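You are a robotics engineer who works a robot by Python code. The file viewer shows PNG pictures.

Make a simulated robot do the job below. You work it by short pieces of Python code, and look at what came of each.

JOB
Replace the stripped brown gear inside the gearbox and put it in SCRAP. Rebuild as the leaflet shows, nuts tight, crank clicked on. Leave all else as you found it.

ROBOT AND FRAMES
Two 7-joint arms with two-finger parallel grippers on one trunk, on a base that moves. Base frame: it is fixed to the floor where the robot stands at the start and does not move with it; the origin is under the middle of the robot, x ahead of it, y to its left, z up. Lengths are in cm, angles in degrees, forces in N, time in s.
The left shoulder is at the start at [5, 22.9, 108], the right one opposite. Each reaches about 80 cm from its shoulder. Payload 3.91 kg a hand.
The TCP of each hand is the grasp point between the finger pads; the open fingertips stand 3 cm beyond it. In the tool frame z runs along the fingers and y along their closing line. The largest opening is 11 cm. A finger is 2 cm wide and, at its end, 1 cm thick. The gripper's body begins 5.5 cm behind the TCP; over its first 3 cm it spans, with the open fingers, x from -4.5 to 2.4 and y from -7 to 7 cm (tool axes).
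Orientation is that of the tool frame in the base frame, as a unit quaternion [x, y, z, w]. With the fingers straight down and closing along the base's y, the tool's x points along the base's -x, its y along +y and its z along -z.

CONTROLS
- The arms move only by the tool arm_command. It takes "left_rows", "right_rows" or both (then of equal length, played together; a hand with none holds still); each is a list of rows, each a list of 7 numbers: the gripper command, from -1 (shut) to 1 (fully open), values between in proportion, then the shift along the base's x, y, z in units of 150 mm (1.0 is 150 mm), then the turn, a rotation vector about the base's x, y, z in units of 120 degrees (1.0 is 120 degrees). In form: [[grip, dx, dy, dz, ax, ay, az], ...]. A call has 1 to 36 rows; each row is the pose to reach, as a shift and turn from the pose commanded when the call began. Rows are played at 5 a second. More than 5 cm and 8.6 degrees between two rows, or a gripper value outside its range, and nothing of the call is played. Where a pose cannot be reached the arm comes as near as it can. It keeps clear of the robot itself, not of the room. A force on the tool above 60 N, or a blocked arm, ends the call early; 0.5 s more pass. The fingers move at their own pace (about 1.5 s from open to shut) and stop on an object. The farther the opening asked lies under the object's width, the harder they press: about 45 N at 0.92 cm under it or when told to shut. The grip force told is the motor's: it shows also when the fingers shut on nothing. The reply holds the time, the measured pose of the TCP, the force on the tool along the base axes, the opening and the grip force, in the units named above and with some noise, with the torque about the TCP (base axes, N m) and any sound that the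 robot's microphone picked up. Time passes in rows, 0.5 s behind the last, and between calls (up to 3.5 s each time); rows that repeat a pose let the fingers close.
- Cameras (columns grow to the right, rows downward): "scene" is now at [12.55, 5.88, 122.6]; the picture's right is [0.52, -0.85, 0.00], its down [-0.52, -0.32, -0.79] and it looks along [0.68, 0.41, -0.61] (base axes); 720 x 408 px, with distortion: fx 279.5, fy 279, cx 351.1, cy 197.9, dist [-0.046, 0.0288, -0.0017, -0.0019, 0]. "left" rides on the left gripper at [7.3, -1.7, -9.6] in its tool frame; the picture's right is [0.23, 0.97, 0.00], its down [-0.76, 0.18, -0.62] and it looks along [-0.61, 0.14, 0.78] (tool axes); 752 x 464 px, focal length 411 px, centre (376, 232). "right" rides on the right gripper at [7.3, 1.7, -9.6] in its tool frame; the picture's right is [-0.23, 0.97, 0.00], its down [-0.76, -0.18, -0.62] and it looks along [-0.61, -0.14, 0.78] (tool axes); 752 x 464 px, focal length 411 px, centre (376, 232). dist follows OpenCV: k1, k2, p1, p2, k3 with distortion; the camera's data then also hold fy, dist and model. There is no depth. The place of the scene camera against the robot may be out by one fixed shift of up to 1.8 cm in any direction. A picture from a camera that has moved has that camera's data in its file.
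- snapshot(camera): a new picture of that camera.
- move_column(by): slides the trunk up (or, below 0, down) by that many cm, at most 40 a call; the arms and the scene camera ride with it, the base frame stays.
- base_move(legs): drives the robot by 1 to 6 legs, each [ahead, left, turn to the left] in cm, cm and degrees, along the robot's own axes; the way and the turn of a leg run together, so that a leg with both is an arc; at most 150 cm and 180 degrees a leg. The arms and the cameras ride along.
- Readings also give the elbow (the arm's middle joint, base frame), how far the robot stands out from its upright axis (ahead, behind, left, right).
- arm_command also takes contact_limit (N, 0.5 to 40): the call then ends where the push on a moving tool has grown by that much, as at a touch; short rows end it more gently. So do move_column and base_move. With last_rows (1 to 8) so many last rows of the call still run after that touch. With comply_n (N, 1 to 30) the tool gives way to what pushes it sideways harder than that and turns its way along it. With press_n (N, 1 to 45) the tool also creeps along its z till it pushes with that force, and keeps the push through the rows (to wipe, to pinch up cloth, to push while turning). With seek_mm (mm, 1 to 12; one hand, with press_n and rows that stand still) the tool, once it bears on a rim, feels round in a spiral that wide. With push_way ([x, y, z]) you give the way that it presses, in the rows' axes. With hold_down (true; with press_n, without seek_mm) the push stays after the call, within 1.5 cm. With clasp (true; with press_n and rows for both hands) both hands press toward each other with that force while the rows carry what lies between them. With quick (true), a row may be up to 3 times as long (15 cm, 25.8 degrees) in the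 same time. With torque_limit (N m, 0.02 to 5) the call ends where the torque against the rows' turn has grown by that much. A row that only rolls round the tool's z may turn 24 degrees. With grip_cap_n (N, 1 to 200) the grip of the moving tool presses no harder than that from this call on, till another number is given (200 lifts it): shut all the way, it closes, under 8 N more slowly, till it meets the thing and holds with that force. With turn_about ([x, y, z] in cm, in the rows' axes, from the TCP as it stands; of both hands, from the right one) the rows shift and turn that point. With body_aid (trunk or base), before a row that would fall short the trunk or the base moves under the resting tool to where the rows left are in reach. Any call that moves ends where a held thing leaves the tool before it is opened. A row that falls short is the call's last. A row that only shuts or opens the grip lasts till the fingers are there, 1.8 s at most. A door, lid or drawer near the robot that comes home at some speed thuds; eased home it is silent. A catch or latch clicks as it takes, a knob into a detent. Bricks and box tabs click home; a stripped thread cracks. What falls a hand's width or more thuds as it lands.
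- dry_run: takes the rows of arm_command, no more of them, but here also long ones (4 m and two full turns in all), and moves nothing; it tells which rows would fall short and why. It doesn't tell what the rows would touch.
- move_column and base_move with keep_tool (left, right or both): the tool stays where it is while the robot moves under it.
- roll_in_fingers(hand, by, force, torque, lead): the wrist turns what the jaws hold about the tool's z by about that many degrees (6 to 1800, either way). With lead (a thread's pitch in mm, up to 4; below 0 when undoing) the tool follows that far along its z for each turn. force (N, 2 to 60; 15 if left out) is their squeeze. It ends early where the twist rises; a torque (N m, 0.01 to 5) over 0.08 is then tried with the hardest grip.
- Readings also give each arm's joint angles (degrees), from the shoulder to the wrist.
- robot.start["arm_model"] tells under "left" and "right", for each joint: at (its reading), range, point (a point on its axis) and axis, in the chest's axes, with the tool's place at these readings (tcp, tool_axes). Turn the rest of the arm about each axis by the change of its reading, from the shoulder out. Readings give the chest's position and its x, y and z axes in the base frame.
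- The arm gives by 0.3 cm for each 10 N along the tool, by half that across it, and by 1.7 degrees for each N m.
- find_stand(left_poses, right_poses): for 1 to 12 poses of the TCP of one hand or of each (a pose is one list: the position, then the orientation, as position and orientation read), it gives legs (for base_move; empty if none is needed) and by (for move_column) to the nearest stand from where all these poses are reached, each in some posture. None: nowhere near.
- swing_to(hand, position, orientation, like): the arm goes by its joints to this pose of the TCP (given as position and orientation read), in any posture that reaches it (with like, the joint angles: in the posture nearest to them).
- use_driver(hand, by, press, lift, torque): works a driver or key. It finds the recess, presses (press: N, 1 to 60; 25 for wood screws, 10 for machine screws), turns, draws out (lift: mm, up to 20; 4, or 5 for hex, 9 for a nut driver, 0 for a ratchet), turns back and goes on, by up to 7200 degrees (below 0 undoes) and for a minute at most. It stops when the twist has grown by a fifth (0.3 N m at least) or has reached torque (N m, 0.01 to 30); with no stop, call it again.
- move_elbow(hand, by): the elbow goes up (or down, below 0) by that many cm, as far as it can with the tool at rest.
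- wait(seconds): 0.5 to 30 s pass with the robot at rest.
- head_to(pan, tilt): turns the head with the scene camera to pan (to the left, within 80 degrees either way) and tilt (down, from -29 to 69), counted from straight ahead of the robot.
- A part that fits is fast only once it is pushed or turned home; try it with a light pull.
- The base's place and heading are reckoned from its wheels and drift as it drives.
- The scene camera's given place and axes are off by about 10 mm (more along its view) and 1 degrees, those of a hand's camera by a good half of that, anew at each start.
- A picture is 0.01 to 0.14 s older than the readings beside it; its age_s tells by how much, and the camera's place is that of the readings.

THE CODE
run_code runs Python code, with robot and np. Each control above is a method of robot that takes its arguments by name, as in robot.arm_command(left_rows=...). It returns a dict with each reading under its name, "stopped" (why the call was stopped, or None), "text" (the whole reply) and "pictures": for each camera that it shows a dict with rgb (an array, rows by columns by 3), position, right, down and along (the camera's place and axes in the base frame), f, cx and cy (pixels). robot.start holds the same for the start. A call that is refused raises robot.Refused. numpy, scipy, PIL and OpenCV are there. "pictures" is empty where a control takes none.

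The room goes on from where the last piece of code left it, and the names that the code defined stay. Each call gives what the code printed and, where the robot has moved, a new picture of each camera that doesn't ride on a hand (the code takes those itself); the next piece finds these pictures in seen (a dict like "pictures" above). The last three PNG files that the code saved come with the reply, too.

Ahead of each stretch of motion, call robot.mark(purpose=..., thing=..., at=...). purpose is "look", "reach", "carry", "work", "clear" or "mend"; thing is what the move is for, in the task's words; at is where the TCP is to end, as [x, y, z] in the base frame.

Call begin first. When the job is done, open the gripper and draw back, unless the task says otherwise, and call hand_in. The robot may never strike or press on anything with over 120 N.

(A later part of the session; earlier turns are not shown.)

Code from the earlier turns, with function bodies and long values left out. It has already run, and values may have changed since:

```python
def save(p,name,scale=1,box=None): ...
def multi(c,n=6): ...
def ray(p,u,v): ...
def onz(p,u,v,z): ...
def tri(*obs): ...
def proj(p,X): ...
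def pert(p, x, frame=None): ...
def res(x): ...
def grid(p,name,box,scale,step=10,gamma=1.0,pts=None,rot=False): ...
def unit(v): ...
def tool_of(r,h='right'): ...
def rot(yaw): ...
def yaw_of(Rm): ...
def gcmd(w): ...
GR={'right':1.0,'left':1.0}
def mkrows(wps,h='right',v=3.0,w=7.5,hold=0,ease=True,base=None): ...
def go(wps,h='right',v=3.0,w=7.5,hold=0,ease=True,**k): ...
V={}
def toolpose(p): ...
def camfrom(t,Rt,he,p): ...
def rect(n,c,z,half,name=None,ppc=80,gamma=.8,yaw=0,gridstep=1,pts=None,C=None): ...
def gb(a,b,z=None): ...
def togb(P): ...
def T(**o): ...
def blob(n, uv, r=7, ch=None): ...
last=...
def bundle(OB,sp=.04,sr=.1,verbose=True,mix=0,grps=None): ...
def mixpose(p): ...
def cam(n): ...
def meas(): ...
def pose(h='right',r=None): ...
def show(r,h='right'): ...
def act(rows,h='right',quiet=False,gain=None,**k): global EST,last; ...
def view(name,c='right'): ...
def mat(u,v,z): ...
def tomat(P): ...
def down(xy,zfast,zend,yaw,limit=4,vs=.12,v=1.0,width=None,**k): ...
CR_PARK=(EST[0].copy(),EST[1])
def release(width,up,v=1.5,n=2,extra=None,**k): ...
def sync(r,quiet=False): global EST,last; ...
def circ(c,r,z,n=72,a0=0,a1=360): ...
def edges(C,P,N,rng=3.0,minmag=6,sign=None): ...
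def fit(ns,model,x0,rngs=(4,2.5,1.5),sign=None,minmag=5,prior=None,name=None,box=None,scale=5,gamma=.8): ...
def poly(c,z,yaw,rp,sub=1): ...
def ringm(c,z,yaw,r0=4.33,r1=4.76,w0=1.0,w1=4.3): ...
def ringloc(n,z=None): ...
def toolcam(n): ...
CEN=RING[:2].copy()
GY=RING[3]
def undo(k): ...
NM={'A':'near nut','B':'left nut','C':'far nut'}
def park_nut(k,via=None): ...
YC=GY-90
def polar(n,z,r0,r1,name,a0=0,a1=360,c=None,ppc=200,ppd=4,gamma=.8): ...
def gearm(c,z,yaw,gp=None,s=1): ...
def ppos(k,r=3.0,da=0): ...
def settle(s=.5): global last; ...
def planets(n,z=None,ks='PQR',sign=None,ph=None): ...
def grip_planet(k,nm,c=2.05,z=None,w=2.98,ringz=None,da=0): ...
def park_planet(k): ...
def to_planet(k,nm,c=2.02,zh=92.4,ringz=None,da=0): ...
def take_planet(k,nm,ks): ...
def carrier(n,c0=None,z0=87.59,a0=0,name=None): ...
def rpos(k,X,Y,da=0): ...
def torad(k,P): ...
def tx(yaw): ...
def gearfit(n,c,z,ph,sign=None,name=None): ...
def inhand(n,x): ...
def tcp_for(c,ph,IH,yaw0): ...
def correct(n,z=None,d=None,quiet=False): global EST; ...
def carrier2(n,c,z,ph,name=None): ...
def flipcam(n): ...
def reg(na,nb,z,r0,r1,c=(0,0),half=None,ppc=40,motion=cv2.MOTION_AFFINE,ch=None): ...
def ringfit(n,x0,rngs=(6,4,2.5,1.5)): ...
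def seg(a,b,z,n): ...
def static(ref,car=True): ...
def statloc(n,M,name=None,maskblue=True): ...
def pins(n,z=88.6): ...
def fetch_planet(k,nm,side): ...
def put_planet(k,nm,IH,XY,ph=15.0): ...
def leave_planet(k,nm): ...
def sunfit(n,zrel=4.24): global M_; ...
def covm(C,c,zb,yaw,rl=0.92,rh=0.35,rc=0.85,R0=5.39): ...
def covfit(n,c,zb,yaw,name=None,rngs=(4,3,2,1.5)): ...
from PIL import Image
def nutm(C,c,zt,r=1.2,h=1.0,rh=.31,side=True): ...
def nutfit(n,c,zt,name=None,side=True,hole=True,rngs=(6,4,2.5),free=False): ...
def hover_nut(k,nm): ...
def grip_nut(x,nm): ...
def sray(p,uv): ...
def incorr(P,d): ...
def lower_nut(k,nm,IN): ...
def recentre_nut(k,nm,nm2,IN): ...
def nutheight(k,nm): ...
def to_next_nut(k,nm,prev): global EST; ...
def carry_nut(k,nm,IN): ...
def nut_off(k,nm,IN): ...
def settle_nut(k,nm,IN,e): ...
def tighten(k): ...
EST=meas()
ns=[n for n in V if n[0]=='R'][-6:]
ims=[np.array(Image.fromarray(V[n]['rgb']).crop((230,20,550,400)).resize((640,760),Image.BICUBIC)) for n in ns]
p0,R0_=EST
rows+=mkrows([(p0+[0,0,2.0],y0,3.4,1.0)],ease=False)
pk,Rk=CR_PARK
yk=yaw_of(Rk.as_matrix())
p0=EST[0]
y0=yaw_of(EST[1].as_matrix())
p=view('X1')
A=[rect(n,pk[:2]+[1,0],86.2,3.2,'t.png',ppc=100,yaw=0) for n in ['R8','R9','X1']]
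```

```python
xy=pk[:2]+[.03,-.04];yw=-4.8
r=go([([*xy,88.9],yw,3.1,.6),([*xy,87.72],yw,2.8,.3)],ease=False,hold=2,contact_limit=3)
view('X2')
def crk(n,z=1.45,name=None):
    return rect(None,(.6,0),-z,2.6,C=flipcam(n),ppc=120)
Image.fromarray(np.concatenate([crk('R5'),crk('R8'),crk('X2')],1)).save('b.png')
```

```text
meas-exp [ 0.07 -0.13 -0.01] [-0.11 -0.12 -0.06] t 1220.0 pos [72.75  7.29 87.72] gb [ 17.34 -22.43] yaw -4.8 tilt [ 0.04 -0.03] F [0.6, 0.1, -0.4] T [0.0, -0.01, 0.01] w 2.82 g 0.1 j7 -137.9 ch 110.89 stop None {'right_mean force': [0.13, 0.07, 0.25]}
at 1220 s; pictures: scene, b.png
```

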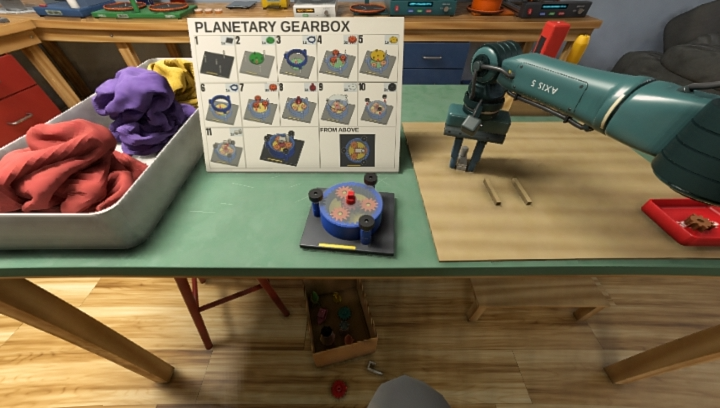

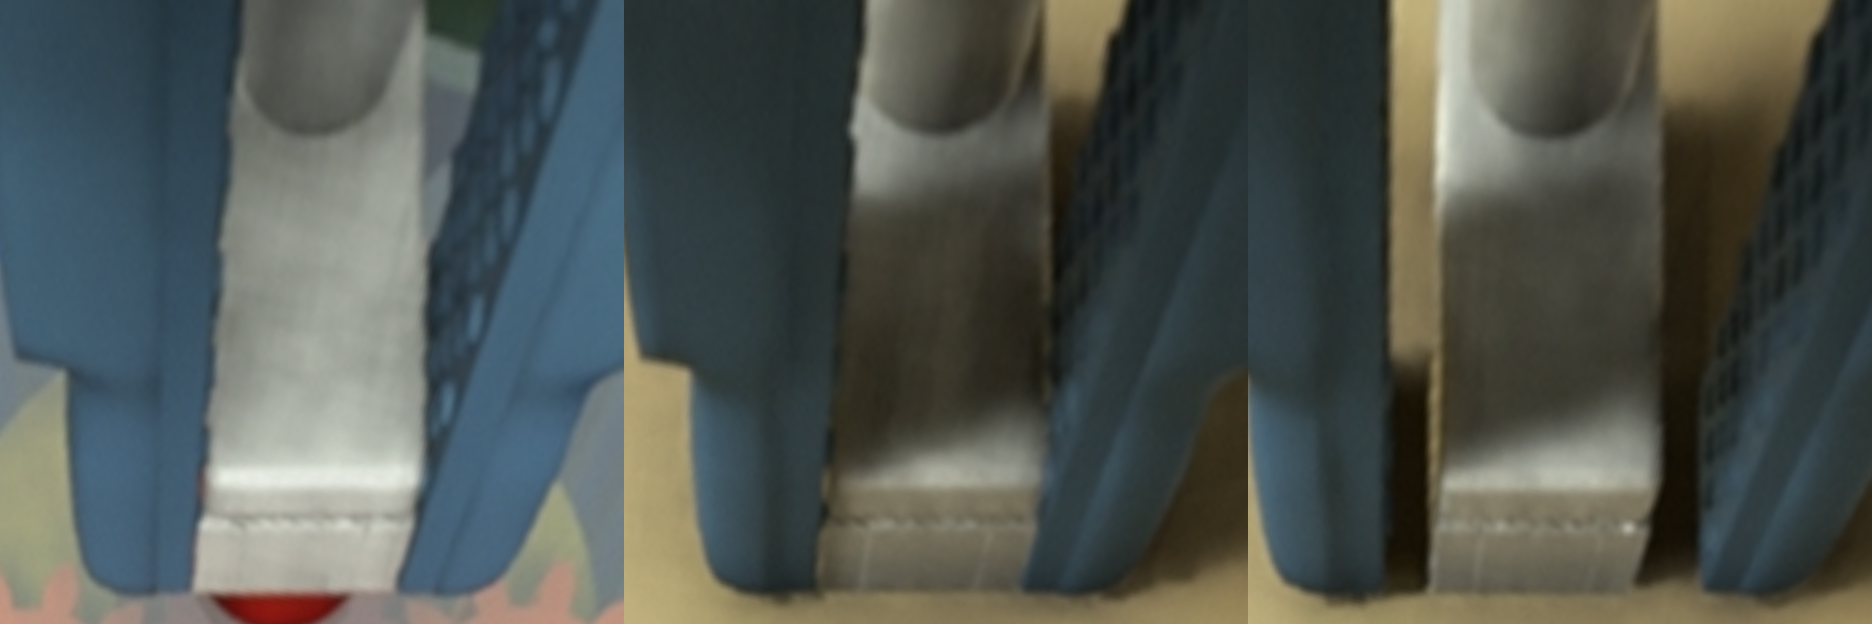

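```python
xy=EST[0][:2]+.08*rot(yw).as_matrix()[:2,1]
rows=mkrows([([*xy,EST[0][2]],yw,2.4)],ease=False)
rows+=[[gcmd(1.95)]+rows[-1][1:]]+[[gcmd(1.4)]+rows[-1][1:]]+[[-1.]+rows[-1][1:]]*2
act(rows);view('X3')
Image.fromarray(np.concatenate([crk('R5'),crk('R8'),crk('X3')],1)).save('b.png')
def knob(n):
    C=flipcam(n);x,q=fit(C,lambda x:circ(x[:2],x[2],.55,36),[2.7,0,.52],rngs=(6,4,2),minmag=2);return x,q
for n in ['R5','R6','R7','R8','X3']: print(n,knob(n))
grid(V['R8'],'a.png',(345,160,445,345),6);grid(V['X3'],'c.png',(345,160,445,345),6)
Image.fromarray(np.concatenate([np.array(Image.open('a.png')),np.array(Image.open('c.png'))],1)).save('a.png')
```

```text
meas-exp [ 0.03 -0.02  0.03] [-0.12 -0.1  -0.02] t 1221.6 pos [72.76  7.37 87.73] gb [ 17.36 -22.36] yaw -4.8 tilt [ 0.03 -0.04] F [0.7, -0.6, 0.4] T [0.0, 0.01, 0.02] w 1.75 g 45.4 j7 -138.0 ch 110.89 stop None {'right_mean force': [0.08, -0.16, 0.0]}
R5 (array([ 2.848, -0.029,  0.666]), (30, 0.36))
R6 (array([ 2.909, -0.042,  0.601]), (32, 0.22))
R7 (array([ 2.884, -0.021,  0.642]), (31, 0.39))
R8 (array([ 2.901, -0.041,  0.618]), (33, 0.17))
X3 (array([ 2.865, -0.055,  0.614]), (33, 0.12))
at 1222 s; pictures: scene, b.png, c.png, a.png
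```

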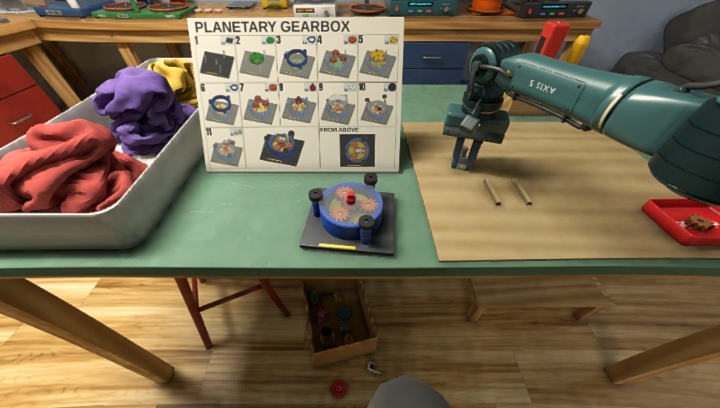

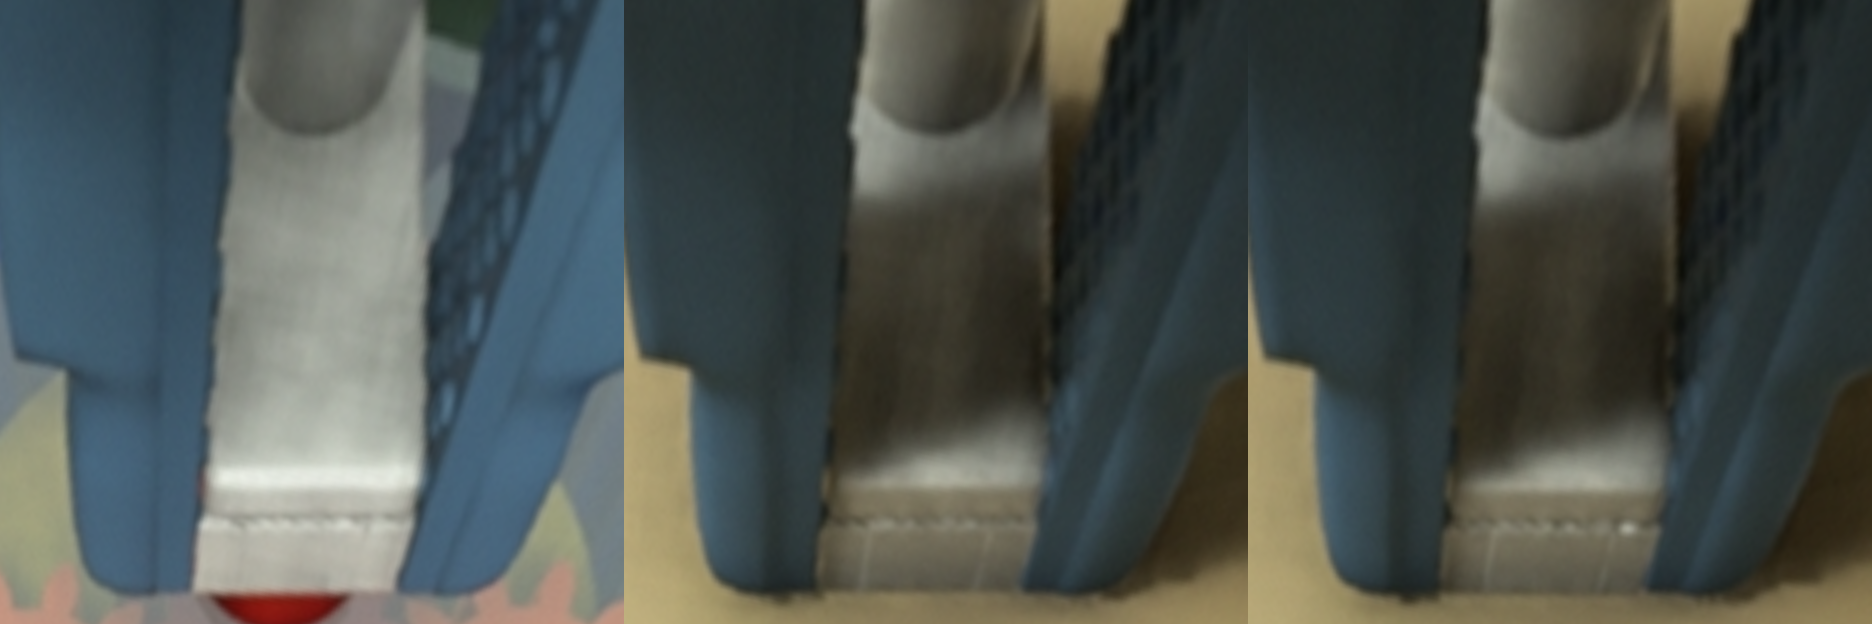

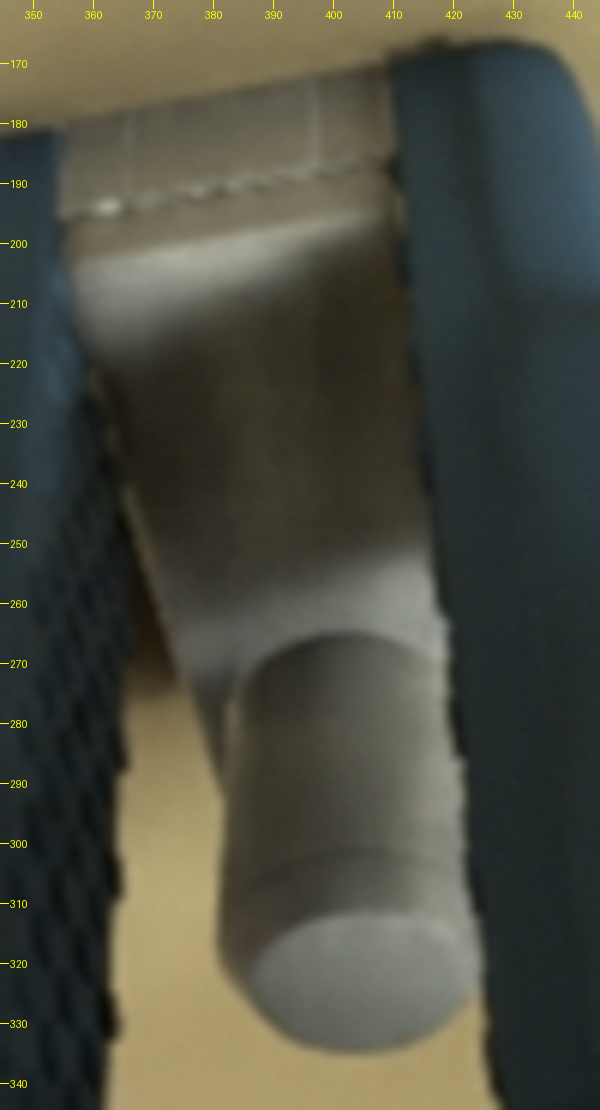

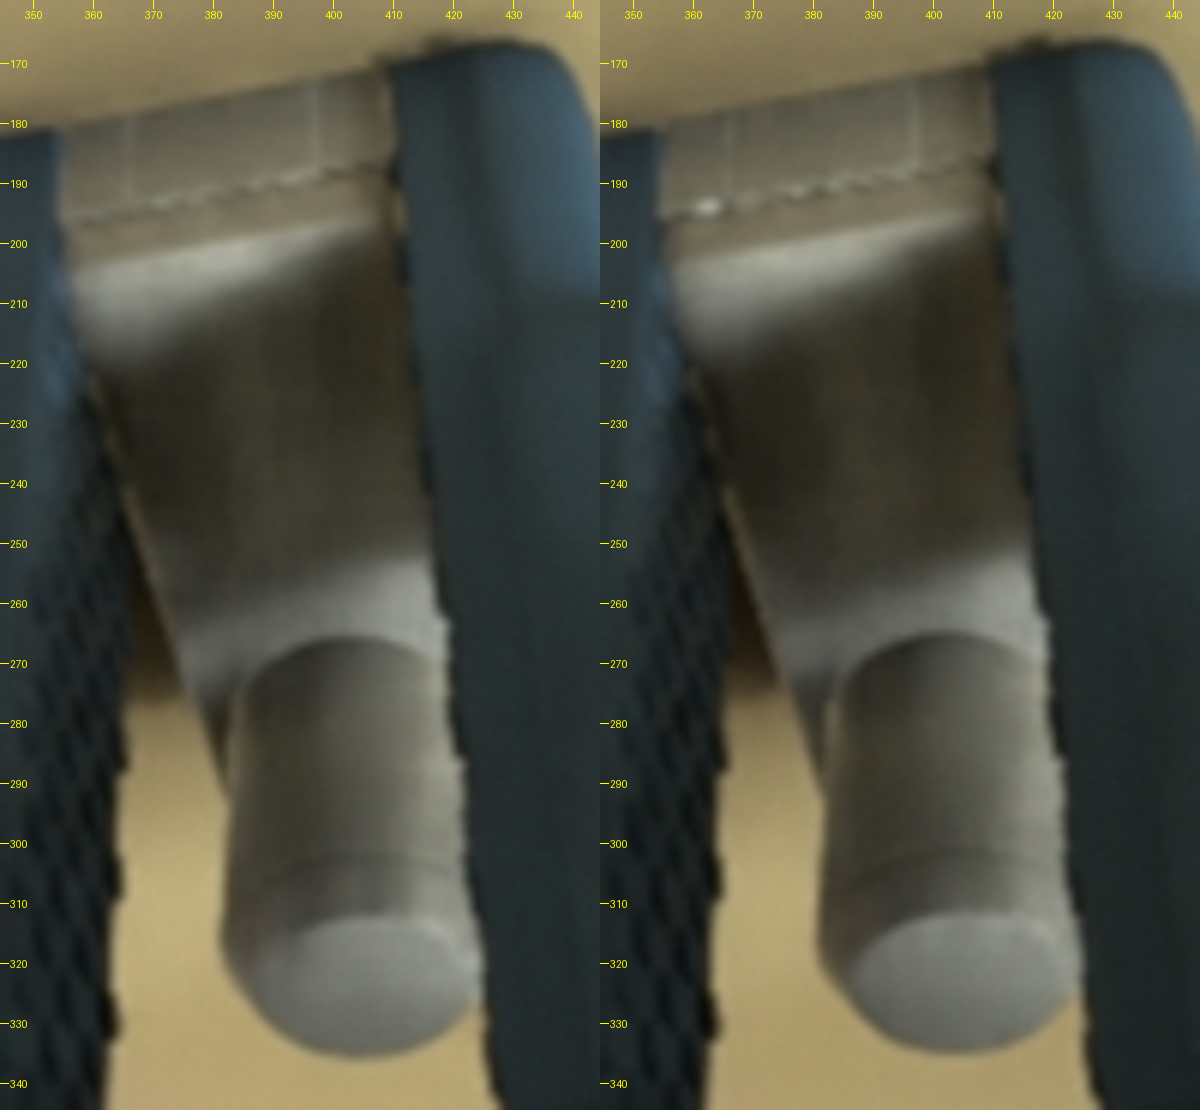

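```python
import copy
for n in ['R5','R6']:
    a,qa=ringloc(n);t,Rt=V[n]['pose'];print(n,a,qa,incorr(t,a)-CEN,t[2]-a[2],yaw_of(Rt)-a[3]-YC)
xy=np.array(CEN);yw=YC-.6
robot.mark(purpose='carry',thing='crank',at=[*xy,93.05])
p0=EST[0];y0=yaw_of(EST[1].as_matrix());u=(p0[:2]-xy)/np.linalg.norm(p0[:2]-xy)
go([(p0+[0,0,2.2],y0,None,1.5),([*(p0[:2]-3.5*u),94.3],y0+(yw-y0)*.2),([*(xy+3.5*u),96.3],yw+6),([*xy,95.6],yw,None,2),([*xy,94.35],yw,None,.8)],v=3.6,w=8,hold=4)
p=view('X4');correct('X4');print(EST[0][:2]-CEN,EST[0][2],yaw_of(EST[1].as_matrix())-YC);print(knob('X4'));save(p,'a.png',2)
rect('X4',CEN,88.79,2.5,'b.png',ppc=160,yaw=GY)
```

```text
R5 [-0.023 -0.033  0.024  0.275] (95, 0.11) [-0.028  0.021] 93.0165369155233 -0.38555917417376406
R6 [ 0.043 -0.009  0.031  0.221] (103, 0.1) [-0.119  0.008] 93.6809783891675 -0.4102888264444431
meas-exp [-0.07  0.12  0.  ] [0.3  0.01 0.05] t 1225.7 pos [52.89 27.63 94.35] gb [-0.03  0.07] yaw -83.9 tilt [-0.    0.18] F [-0.4, 0.6, -0.2] T [-0.02, 0.0, 0.01] w 1.75 g 44.7 j7 -12.2 ch 110.89 stop None {'right_mean force': [-0.16, 0.09, -0.18]}
corr [-0.088 -0.054  0.008 -0.328] (100, 0.09)
[0.045 0.124] 94.34496166424697 -0.24442350656242695
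(array([ 2.845, -0.01 ,  0.638]), (32, 0.68))
at 1226 s; pictures: scene, a.png, b.png
```

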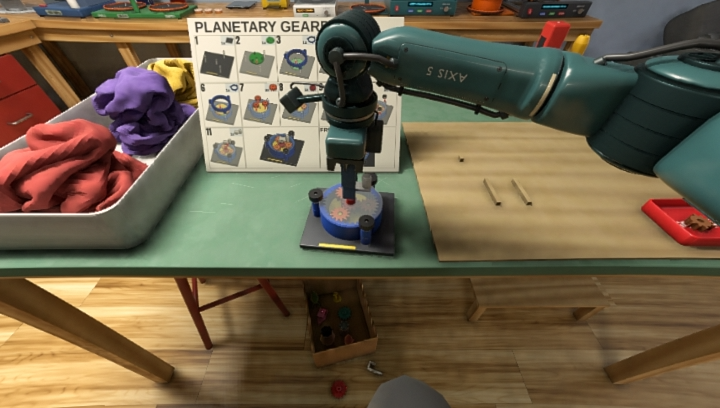

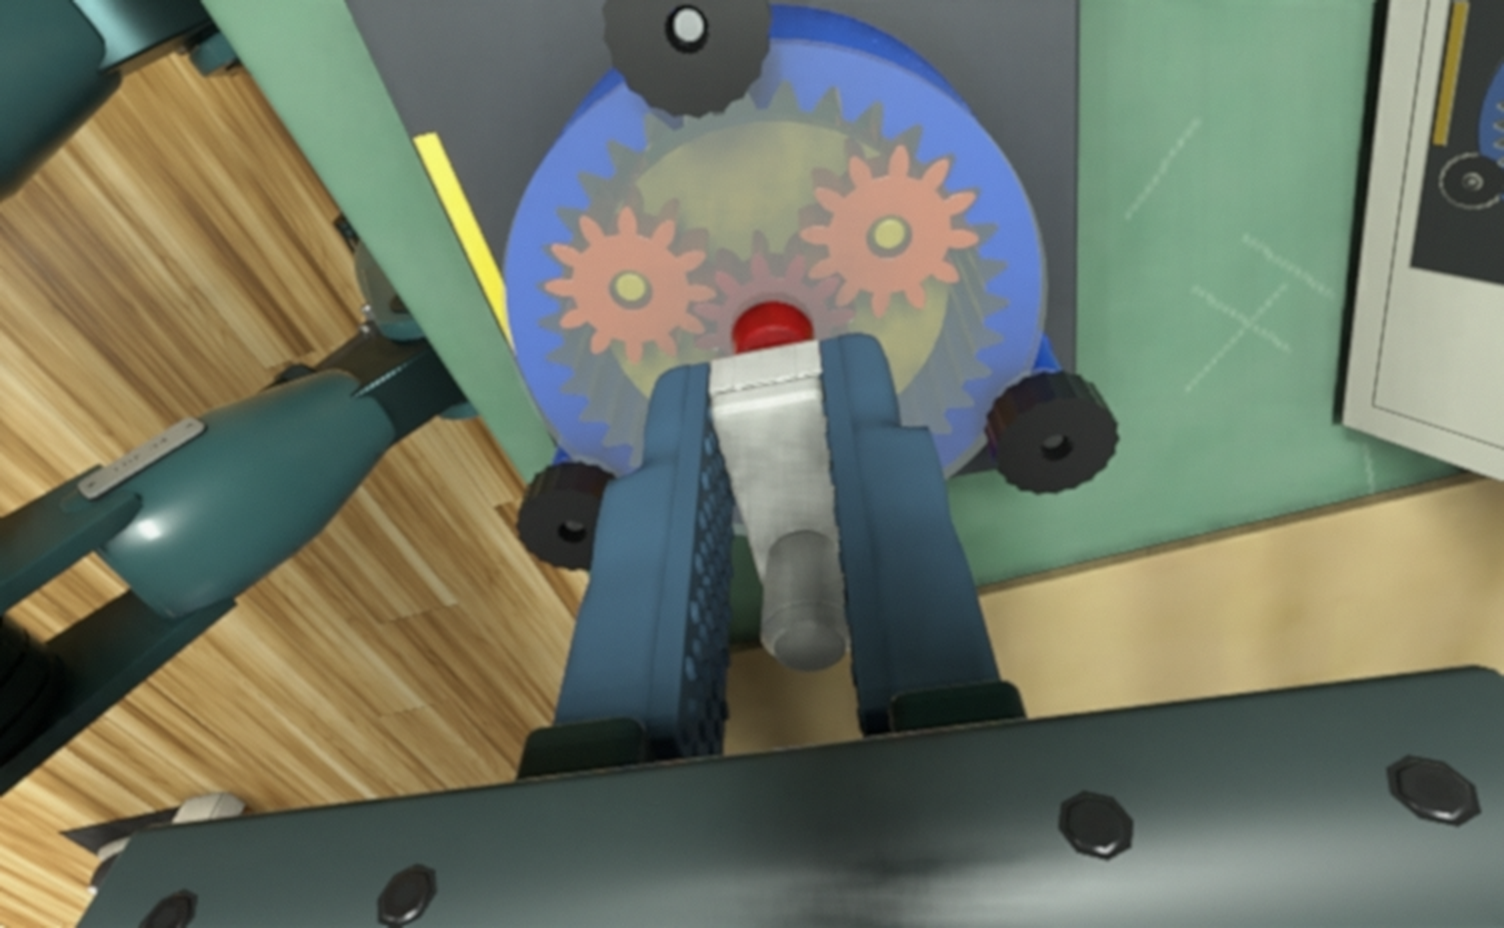

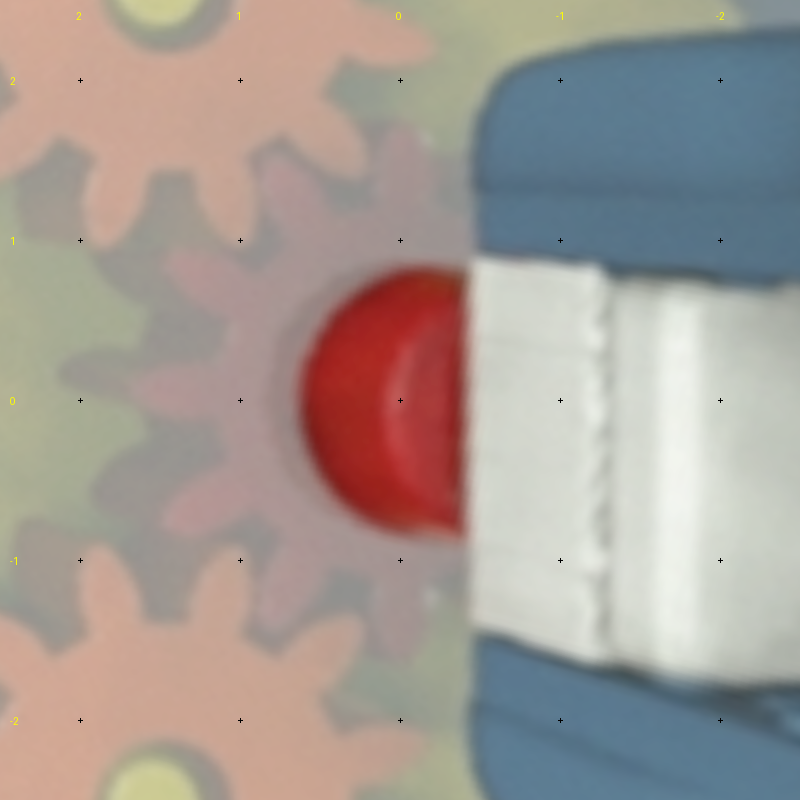

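```python
tgt=np.array(CEN)+[.035,.005];yw=YC-.5
go([([*tgt,94.16],yw,None,.08)],ease=False,hold=3,contact_limit=3)
view('X5');correct('X5');e=tgt-EST[0][:2];print(e,EST[0][2],yaw_of(EST[1].as_matrix())-YC)
if np.linalg.norm(e)<.09:
    xy=EST[0][:2]+.7*e
    r=go([([*xy,94.05],yw,None,.06),([*xy,92.9],yw,None,.1)],ease=False,contact_limit=4)
    p=view('X6');correct('X6');print(tgt-EST[0][:2],EST[0][2],yaw_of(EST[1].as_matrix())-YC,r.get('heard'));save(p,'a.png',2)
```

```text
meas-exp [-0.09 -0.1  -0.03] [-0.2  -0.15 -0.05] t 1227.1 pos [52.94 27.54 94.15] gb [ 0.   -0.03] yaw -83.9 tilt [ 0.04 -0.06] F [-0.6, -0.2, -0.1] T [0.04, 0.0, 0.02] w 1.75 g 45.0 j7 -12.0 ch 110.89 stop None {'right_mean force': [-0.17, 0.05, -0.2]}
corr [ 0.005  0.056  0.01  -0.276] (101, 0.09)
[0.033 0.086] 94.14172769865358 -0.24002770580639776
at 1227 s; pictures: scene
```

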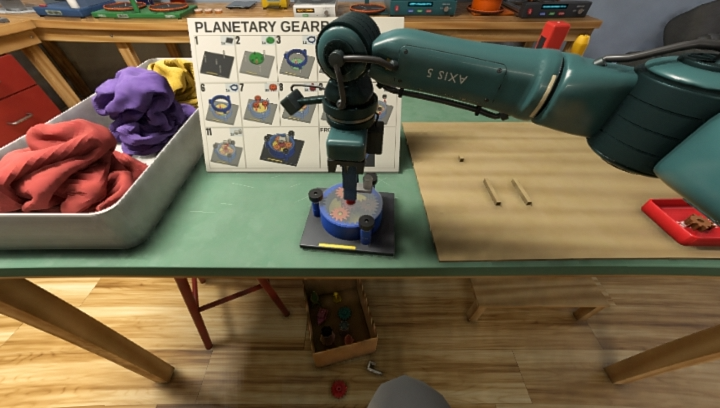

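```python
xy=EST[0][:2]+.55*e;yw=yaw_of(EST[1].as_matrix())-.1
r=go([([*xy,94.06],yw,None,.06),([*xy,92.9],yw,None,.1)],ease=False,contact_limit=4)
p=view('X6');correct('X6');print(tgt-EST[0][:2],EST[0][2],yaw_of(EST[1].as_matrix())-YC,r.get('heard'));save(p,'a.png',2)
```

```text
meas-exp [-0.07 -0.07  0.27] [-0.12 -0.07 -0.66] t 1230.2 pos [52.88 27.46 93.17] gb [-0.06 -0.1 ] yaw -84.4 tilt [ 0.07 -0.13] F [-0.1, 0.4, 1.9] T [0.01, 0.03, 0.0] w 1.75 g 44.4 j7 -11.7 ch 110.89 stop None {}
corr [-0.136 -0.077  0.148 -0.266] (95, 0.14)
[-0.05   0.036] 93.02524780913875 -0.7317966421253885 None
at 1230 s; pictures: scene, a.png
```

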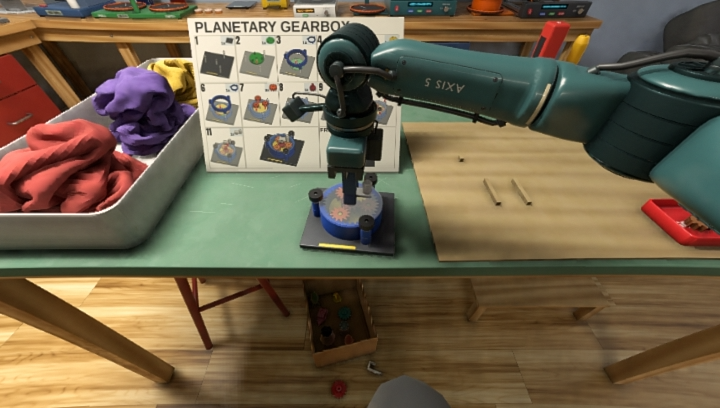

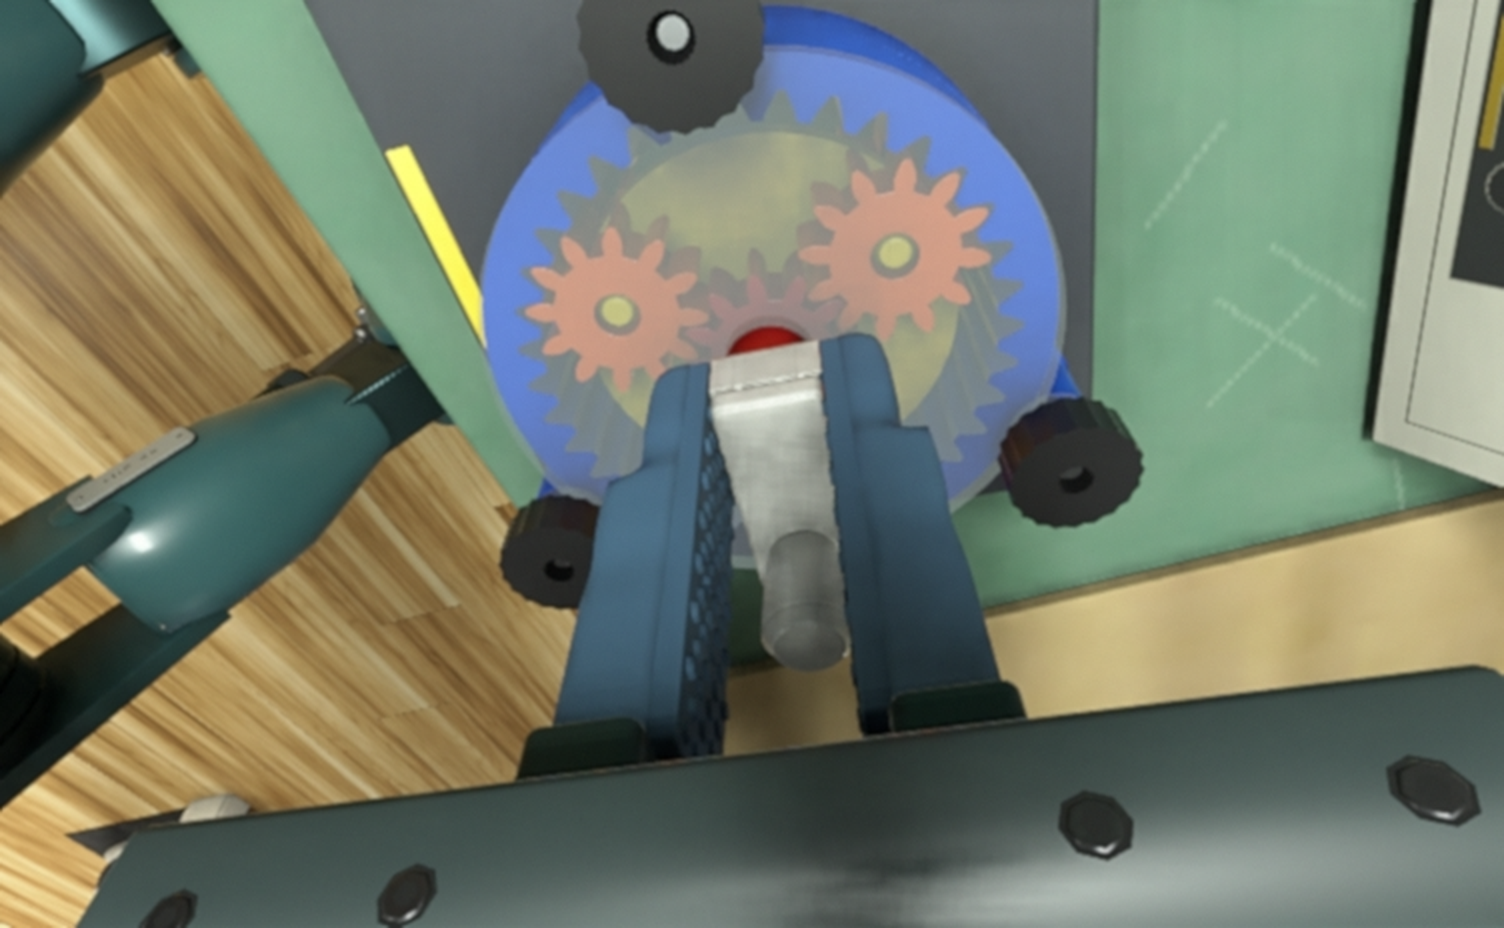

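```python
robot.mark(purpose='work',thing='crank',at=[*EST[0][:2],93.0])
rows=[[-1.,0,0,-.07*(i+1)/15,0,0,0] for i in range(9)]
r=act(rows,contact_limit=18,gain=1);print(r.get('heard'));print(r['text'][-250:])
p=view('X7');correct('X7');print(tgt-EST[0][:2],EST[0][2],knob('X7'));save(p,'a.png',2)
Image.fromarray(np.concatenate([np.array(Image.fromarray(V[n]['rgb']).crop((340,130,440,230)).resize((600,600),Image.BICUBIC)) for n in ['R5','X6','X7']],1)).save('b.png')
```

```text
meas-exp [-0.21 -0.06  0.72] [ 0.13 -0.18 -0.48] t 1232.2 pos [52.81 27.47 93.11] gb [-0.13 -0.08] yaw -84.6 tilt [ 0.25 -0.  ] F [-0.8, -1.3, 15.4] T [-0.13, 0.05, -0.02] w 1.75 g 44.8 j7 -11.7 ch 110.81 stop None {'heard': 'snap'}
snap
17.5]
robot x, y, heading: [7.04, 15.05, 13.0]
stands out: [53.5, 29.5, 56.9, 32.0]
chest position: [6.81, 15.17, 110.81]
chest axes: [[0.974, 0.2264, 0.0012], [-0.2264, 0.974, 0.0002], [-0.0012, -0.0004, 1.0]]
head pan, tilt: [0.0, 44.0]
heard: snap
corr [-0.152 -0.081  0.08  -0.467] (96, 0.11)
[0.004 0.014] 93.03123470575429 (array([ 2.861, -0.046,  0.611]), (34, 0.24))
at 1232 s; pictures: scene, a.png, b.png
```

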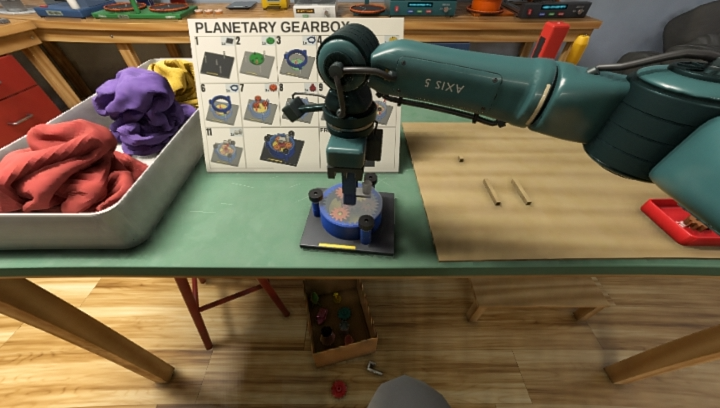

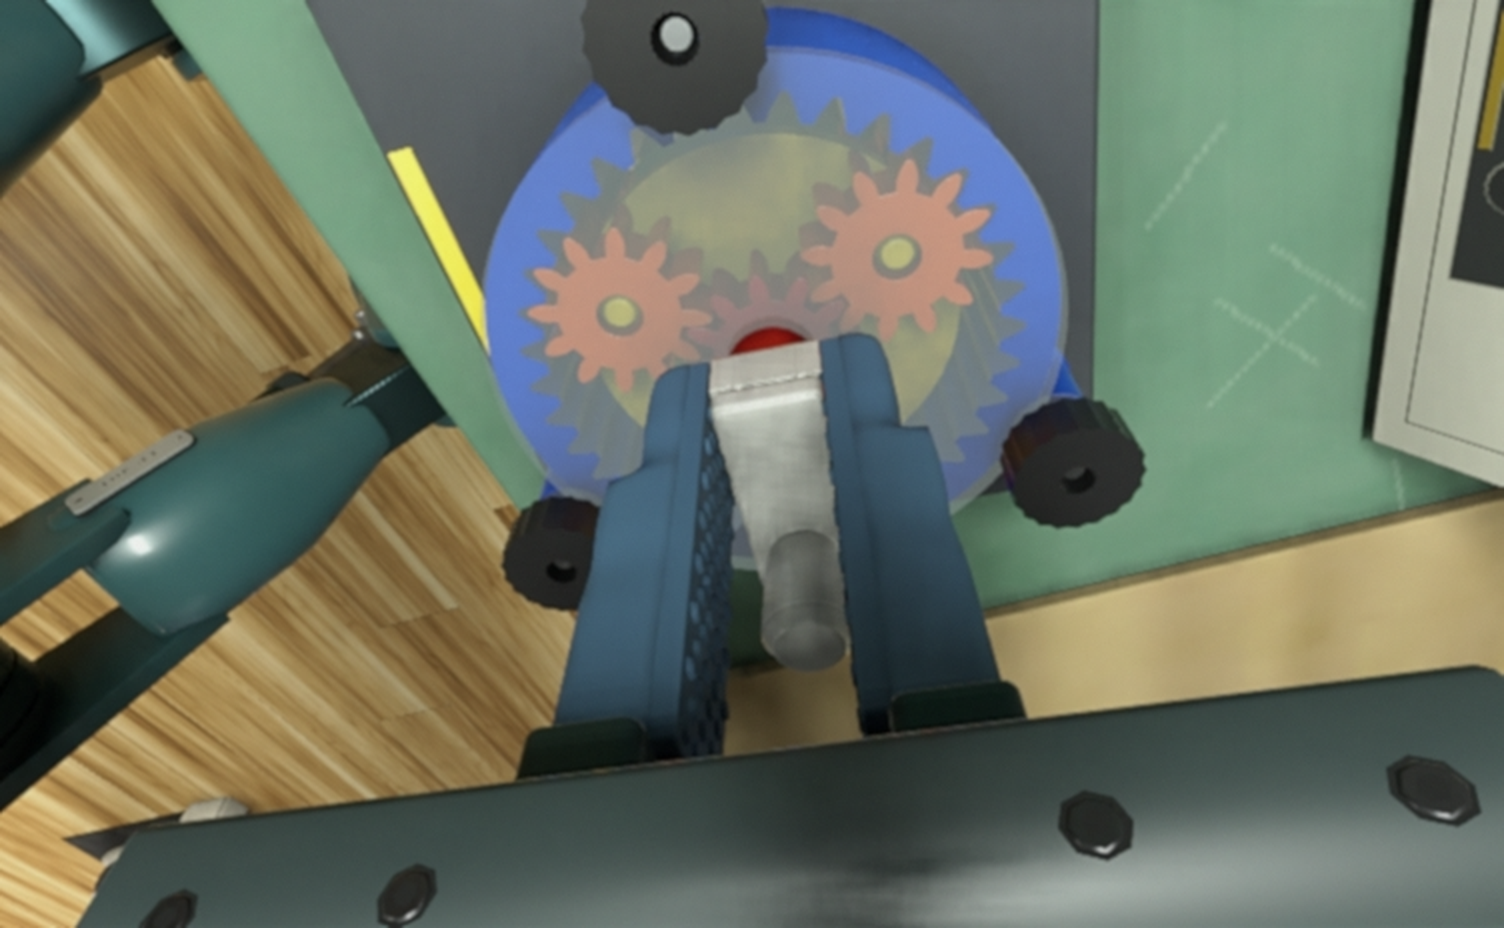

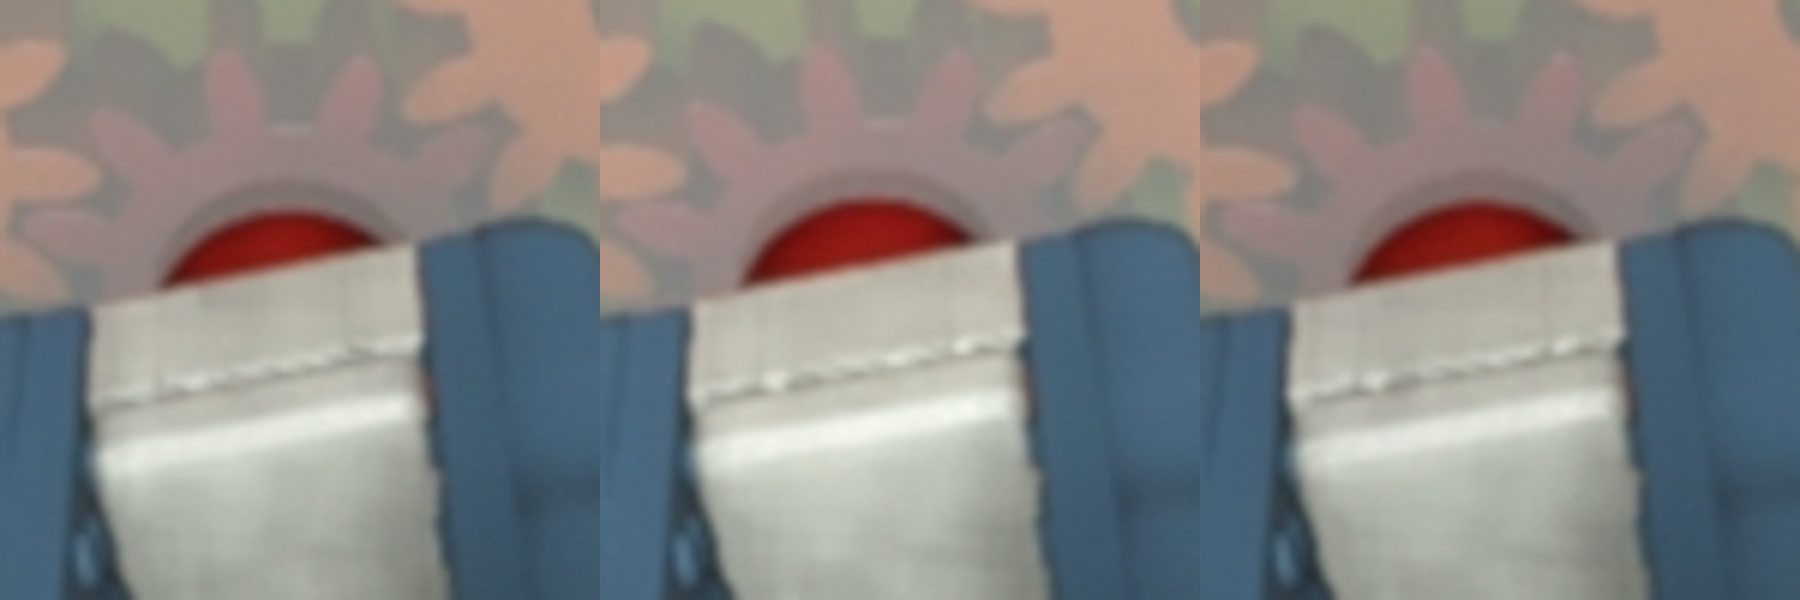

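```python
rows=[[-1.,0,0,.16*(i+1)/15,0,0,0] for i in range(4)];rows+=[rows[-1]]*1
r=act(rows,gain=1);print(r.get('heard'))
rows=[[-1.,0,0,.05*(i+1)/15,0,0,0] for i in range(8)]
r=act(rows,contact_limit=3,gain=1);print(r.get('heard'))
p=view('X8');correct('X8');print(tgt-EST[0][:2],EST[0][2])
Image.fromarray(np.concatenate([np.array(Image.fromarray(V[n]['rgb']).crop((340,130,440,230)).resize((600,600),Image.BICUBIC)) for n in ['R5','X7','X8']],1)).save('b.png')
```

```text
meas-exp [-0.14 -0.09 -0.55] [ 0.08  0.1  -0.4 ] t 1233.3 pos [52.82 27.46 93.12] gb [-0.12 -0.09] yaw -84.5 tilt [0.15 0.08] F [0.2, 0.7, 5.4] T [0.01, 0.05, -0.01] w 1.75 g 45.0 j7 -11.6 ch 110.83 stop None {}
None
meas-exp [ 0.05  0.01 -0.37] [-0.11  0.08 -0.03] t 1235.3 pos [52.87 27.47 93.15] gb [-0.07 -0.09] yaw -84.5 tilt [ 0.07 -0.03] F [-0.5, 0.9, 0.0] T [0.04, 0.01, -0.01] w 1.75 g 45.3 j7 -11.6 ch 110.84 stop stopped in row 7 (right hand): the force on the tool changed by as much as was asked; the commanded pose now lies on the row's line, as far along as the tool got {'stopped in row 7 (right hand)': "the force on the tool changed by as much as was asked; the commanded pose now lies on the row's line, as far along as the tool got"}
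None
corr [-0.095 -0.069  0.076 -0.417] (97, 0.11)
[-0.001  0.029] 93.07638222944477
at 1235 s; pictures: scene, b.png
```

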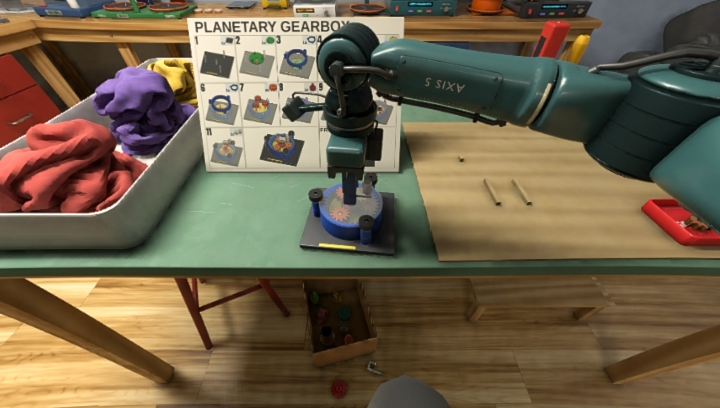

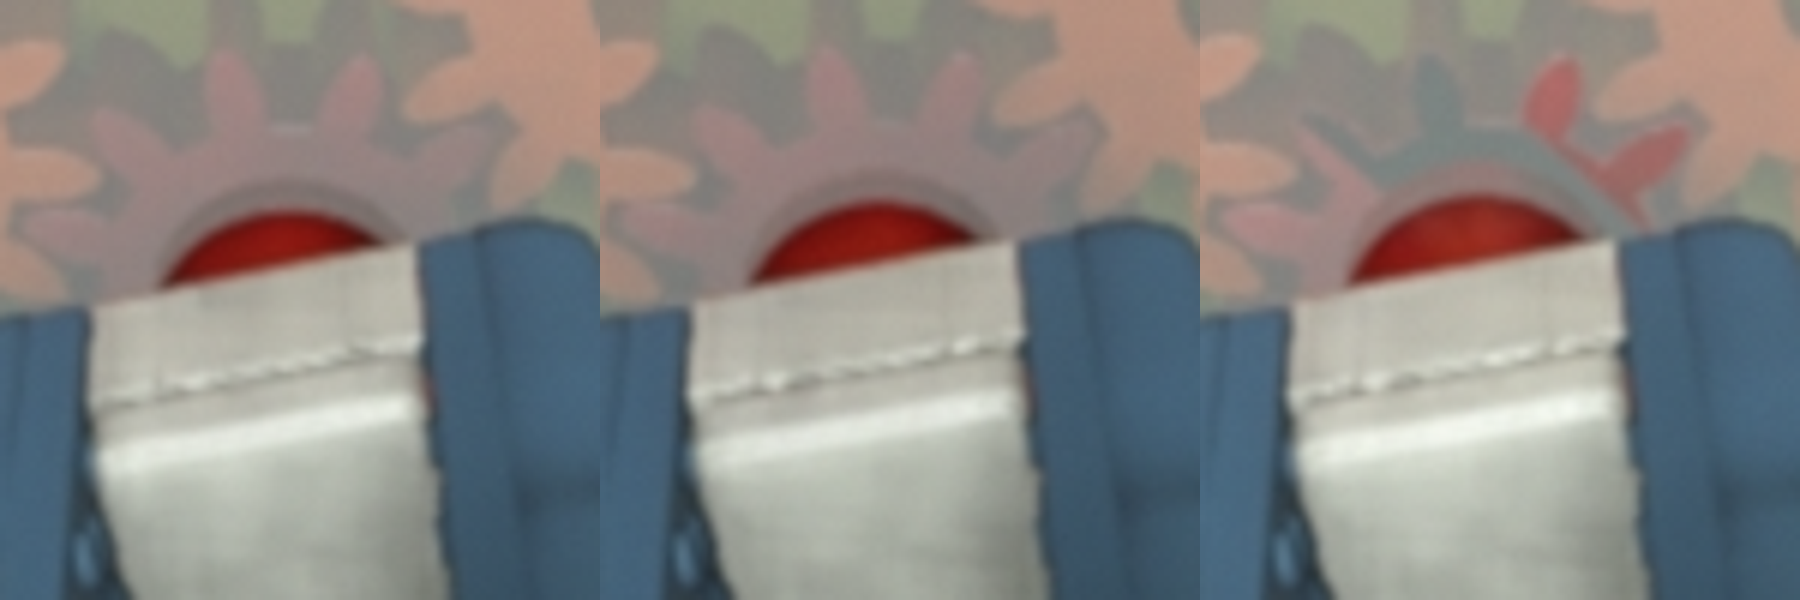

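```python
p0,R0_=EST;y0=yaw_of(R0_.as_matrix())
robot.mark(purpose='clear',thing='crank',at=[44,6,106])
rows=[[gcmd(3.0),0,0,0,0,0,0]]*2;GR['right']=gcmd(3.0)
rows+=mkrows([(p0+[0,0,2.0],y0,4.0,1.0),(p0+[0,0,5.2],y0,8,1.8)],hold=1)
r=act(rows);print(r.get('heard'))
p=view('Z1');correct('Z1');save(p,'a.png',2);planets('Z1',ks='PQ')
p0=EST[0]
r=go([(p0+[-1.5,-4,3.5],y0,11),([44,4,106],y0+15,11)],v=3.5);print(r.get('heard'))
view('Z2');save(V['Z2'],'b.png',2)
```

```text
meas-exp [-0.05 -0.16  0.02] [-0.04 -0.15 -0.44] t 1237.5 pos [52.95 27.49 98.28] gb [ 0.01 -0.07] yaw -84.2 tilt [ 0.05 -0.01] F [-0.4, 0.4, -0.9] T [0.01, -0.01, 0.02] w 8.07 g 0.2 j7 -11.9 ch 110.84 stop None {}
None
corr [-0.07  -0.051 -0.009 -0.117] (126, 0.1)
P [-2.56  1.48] phase 14.6 (48, 0.13); Q [2.61 1.45] phase 15.5 (48, 0.11); 
meas-exp [-0.09  0.02  0.01] [ 0.15  0.32 -0.36] t 1239.9 pos [ 43.95   4.01 106.01] gb [-11.65 -22.35] yaw -69.3 tilt [-0.19  0.09] F [-0.5, 0.5, -0.7] T [-0.05, 0.01, -0.01] w 10.99 g 0.2 j7 -22.6 ch 111.03 stop None {}
None
at 1240 s; pictures: scene, a.png, b.png
```

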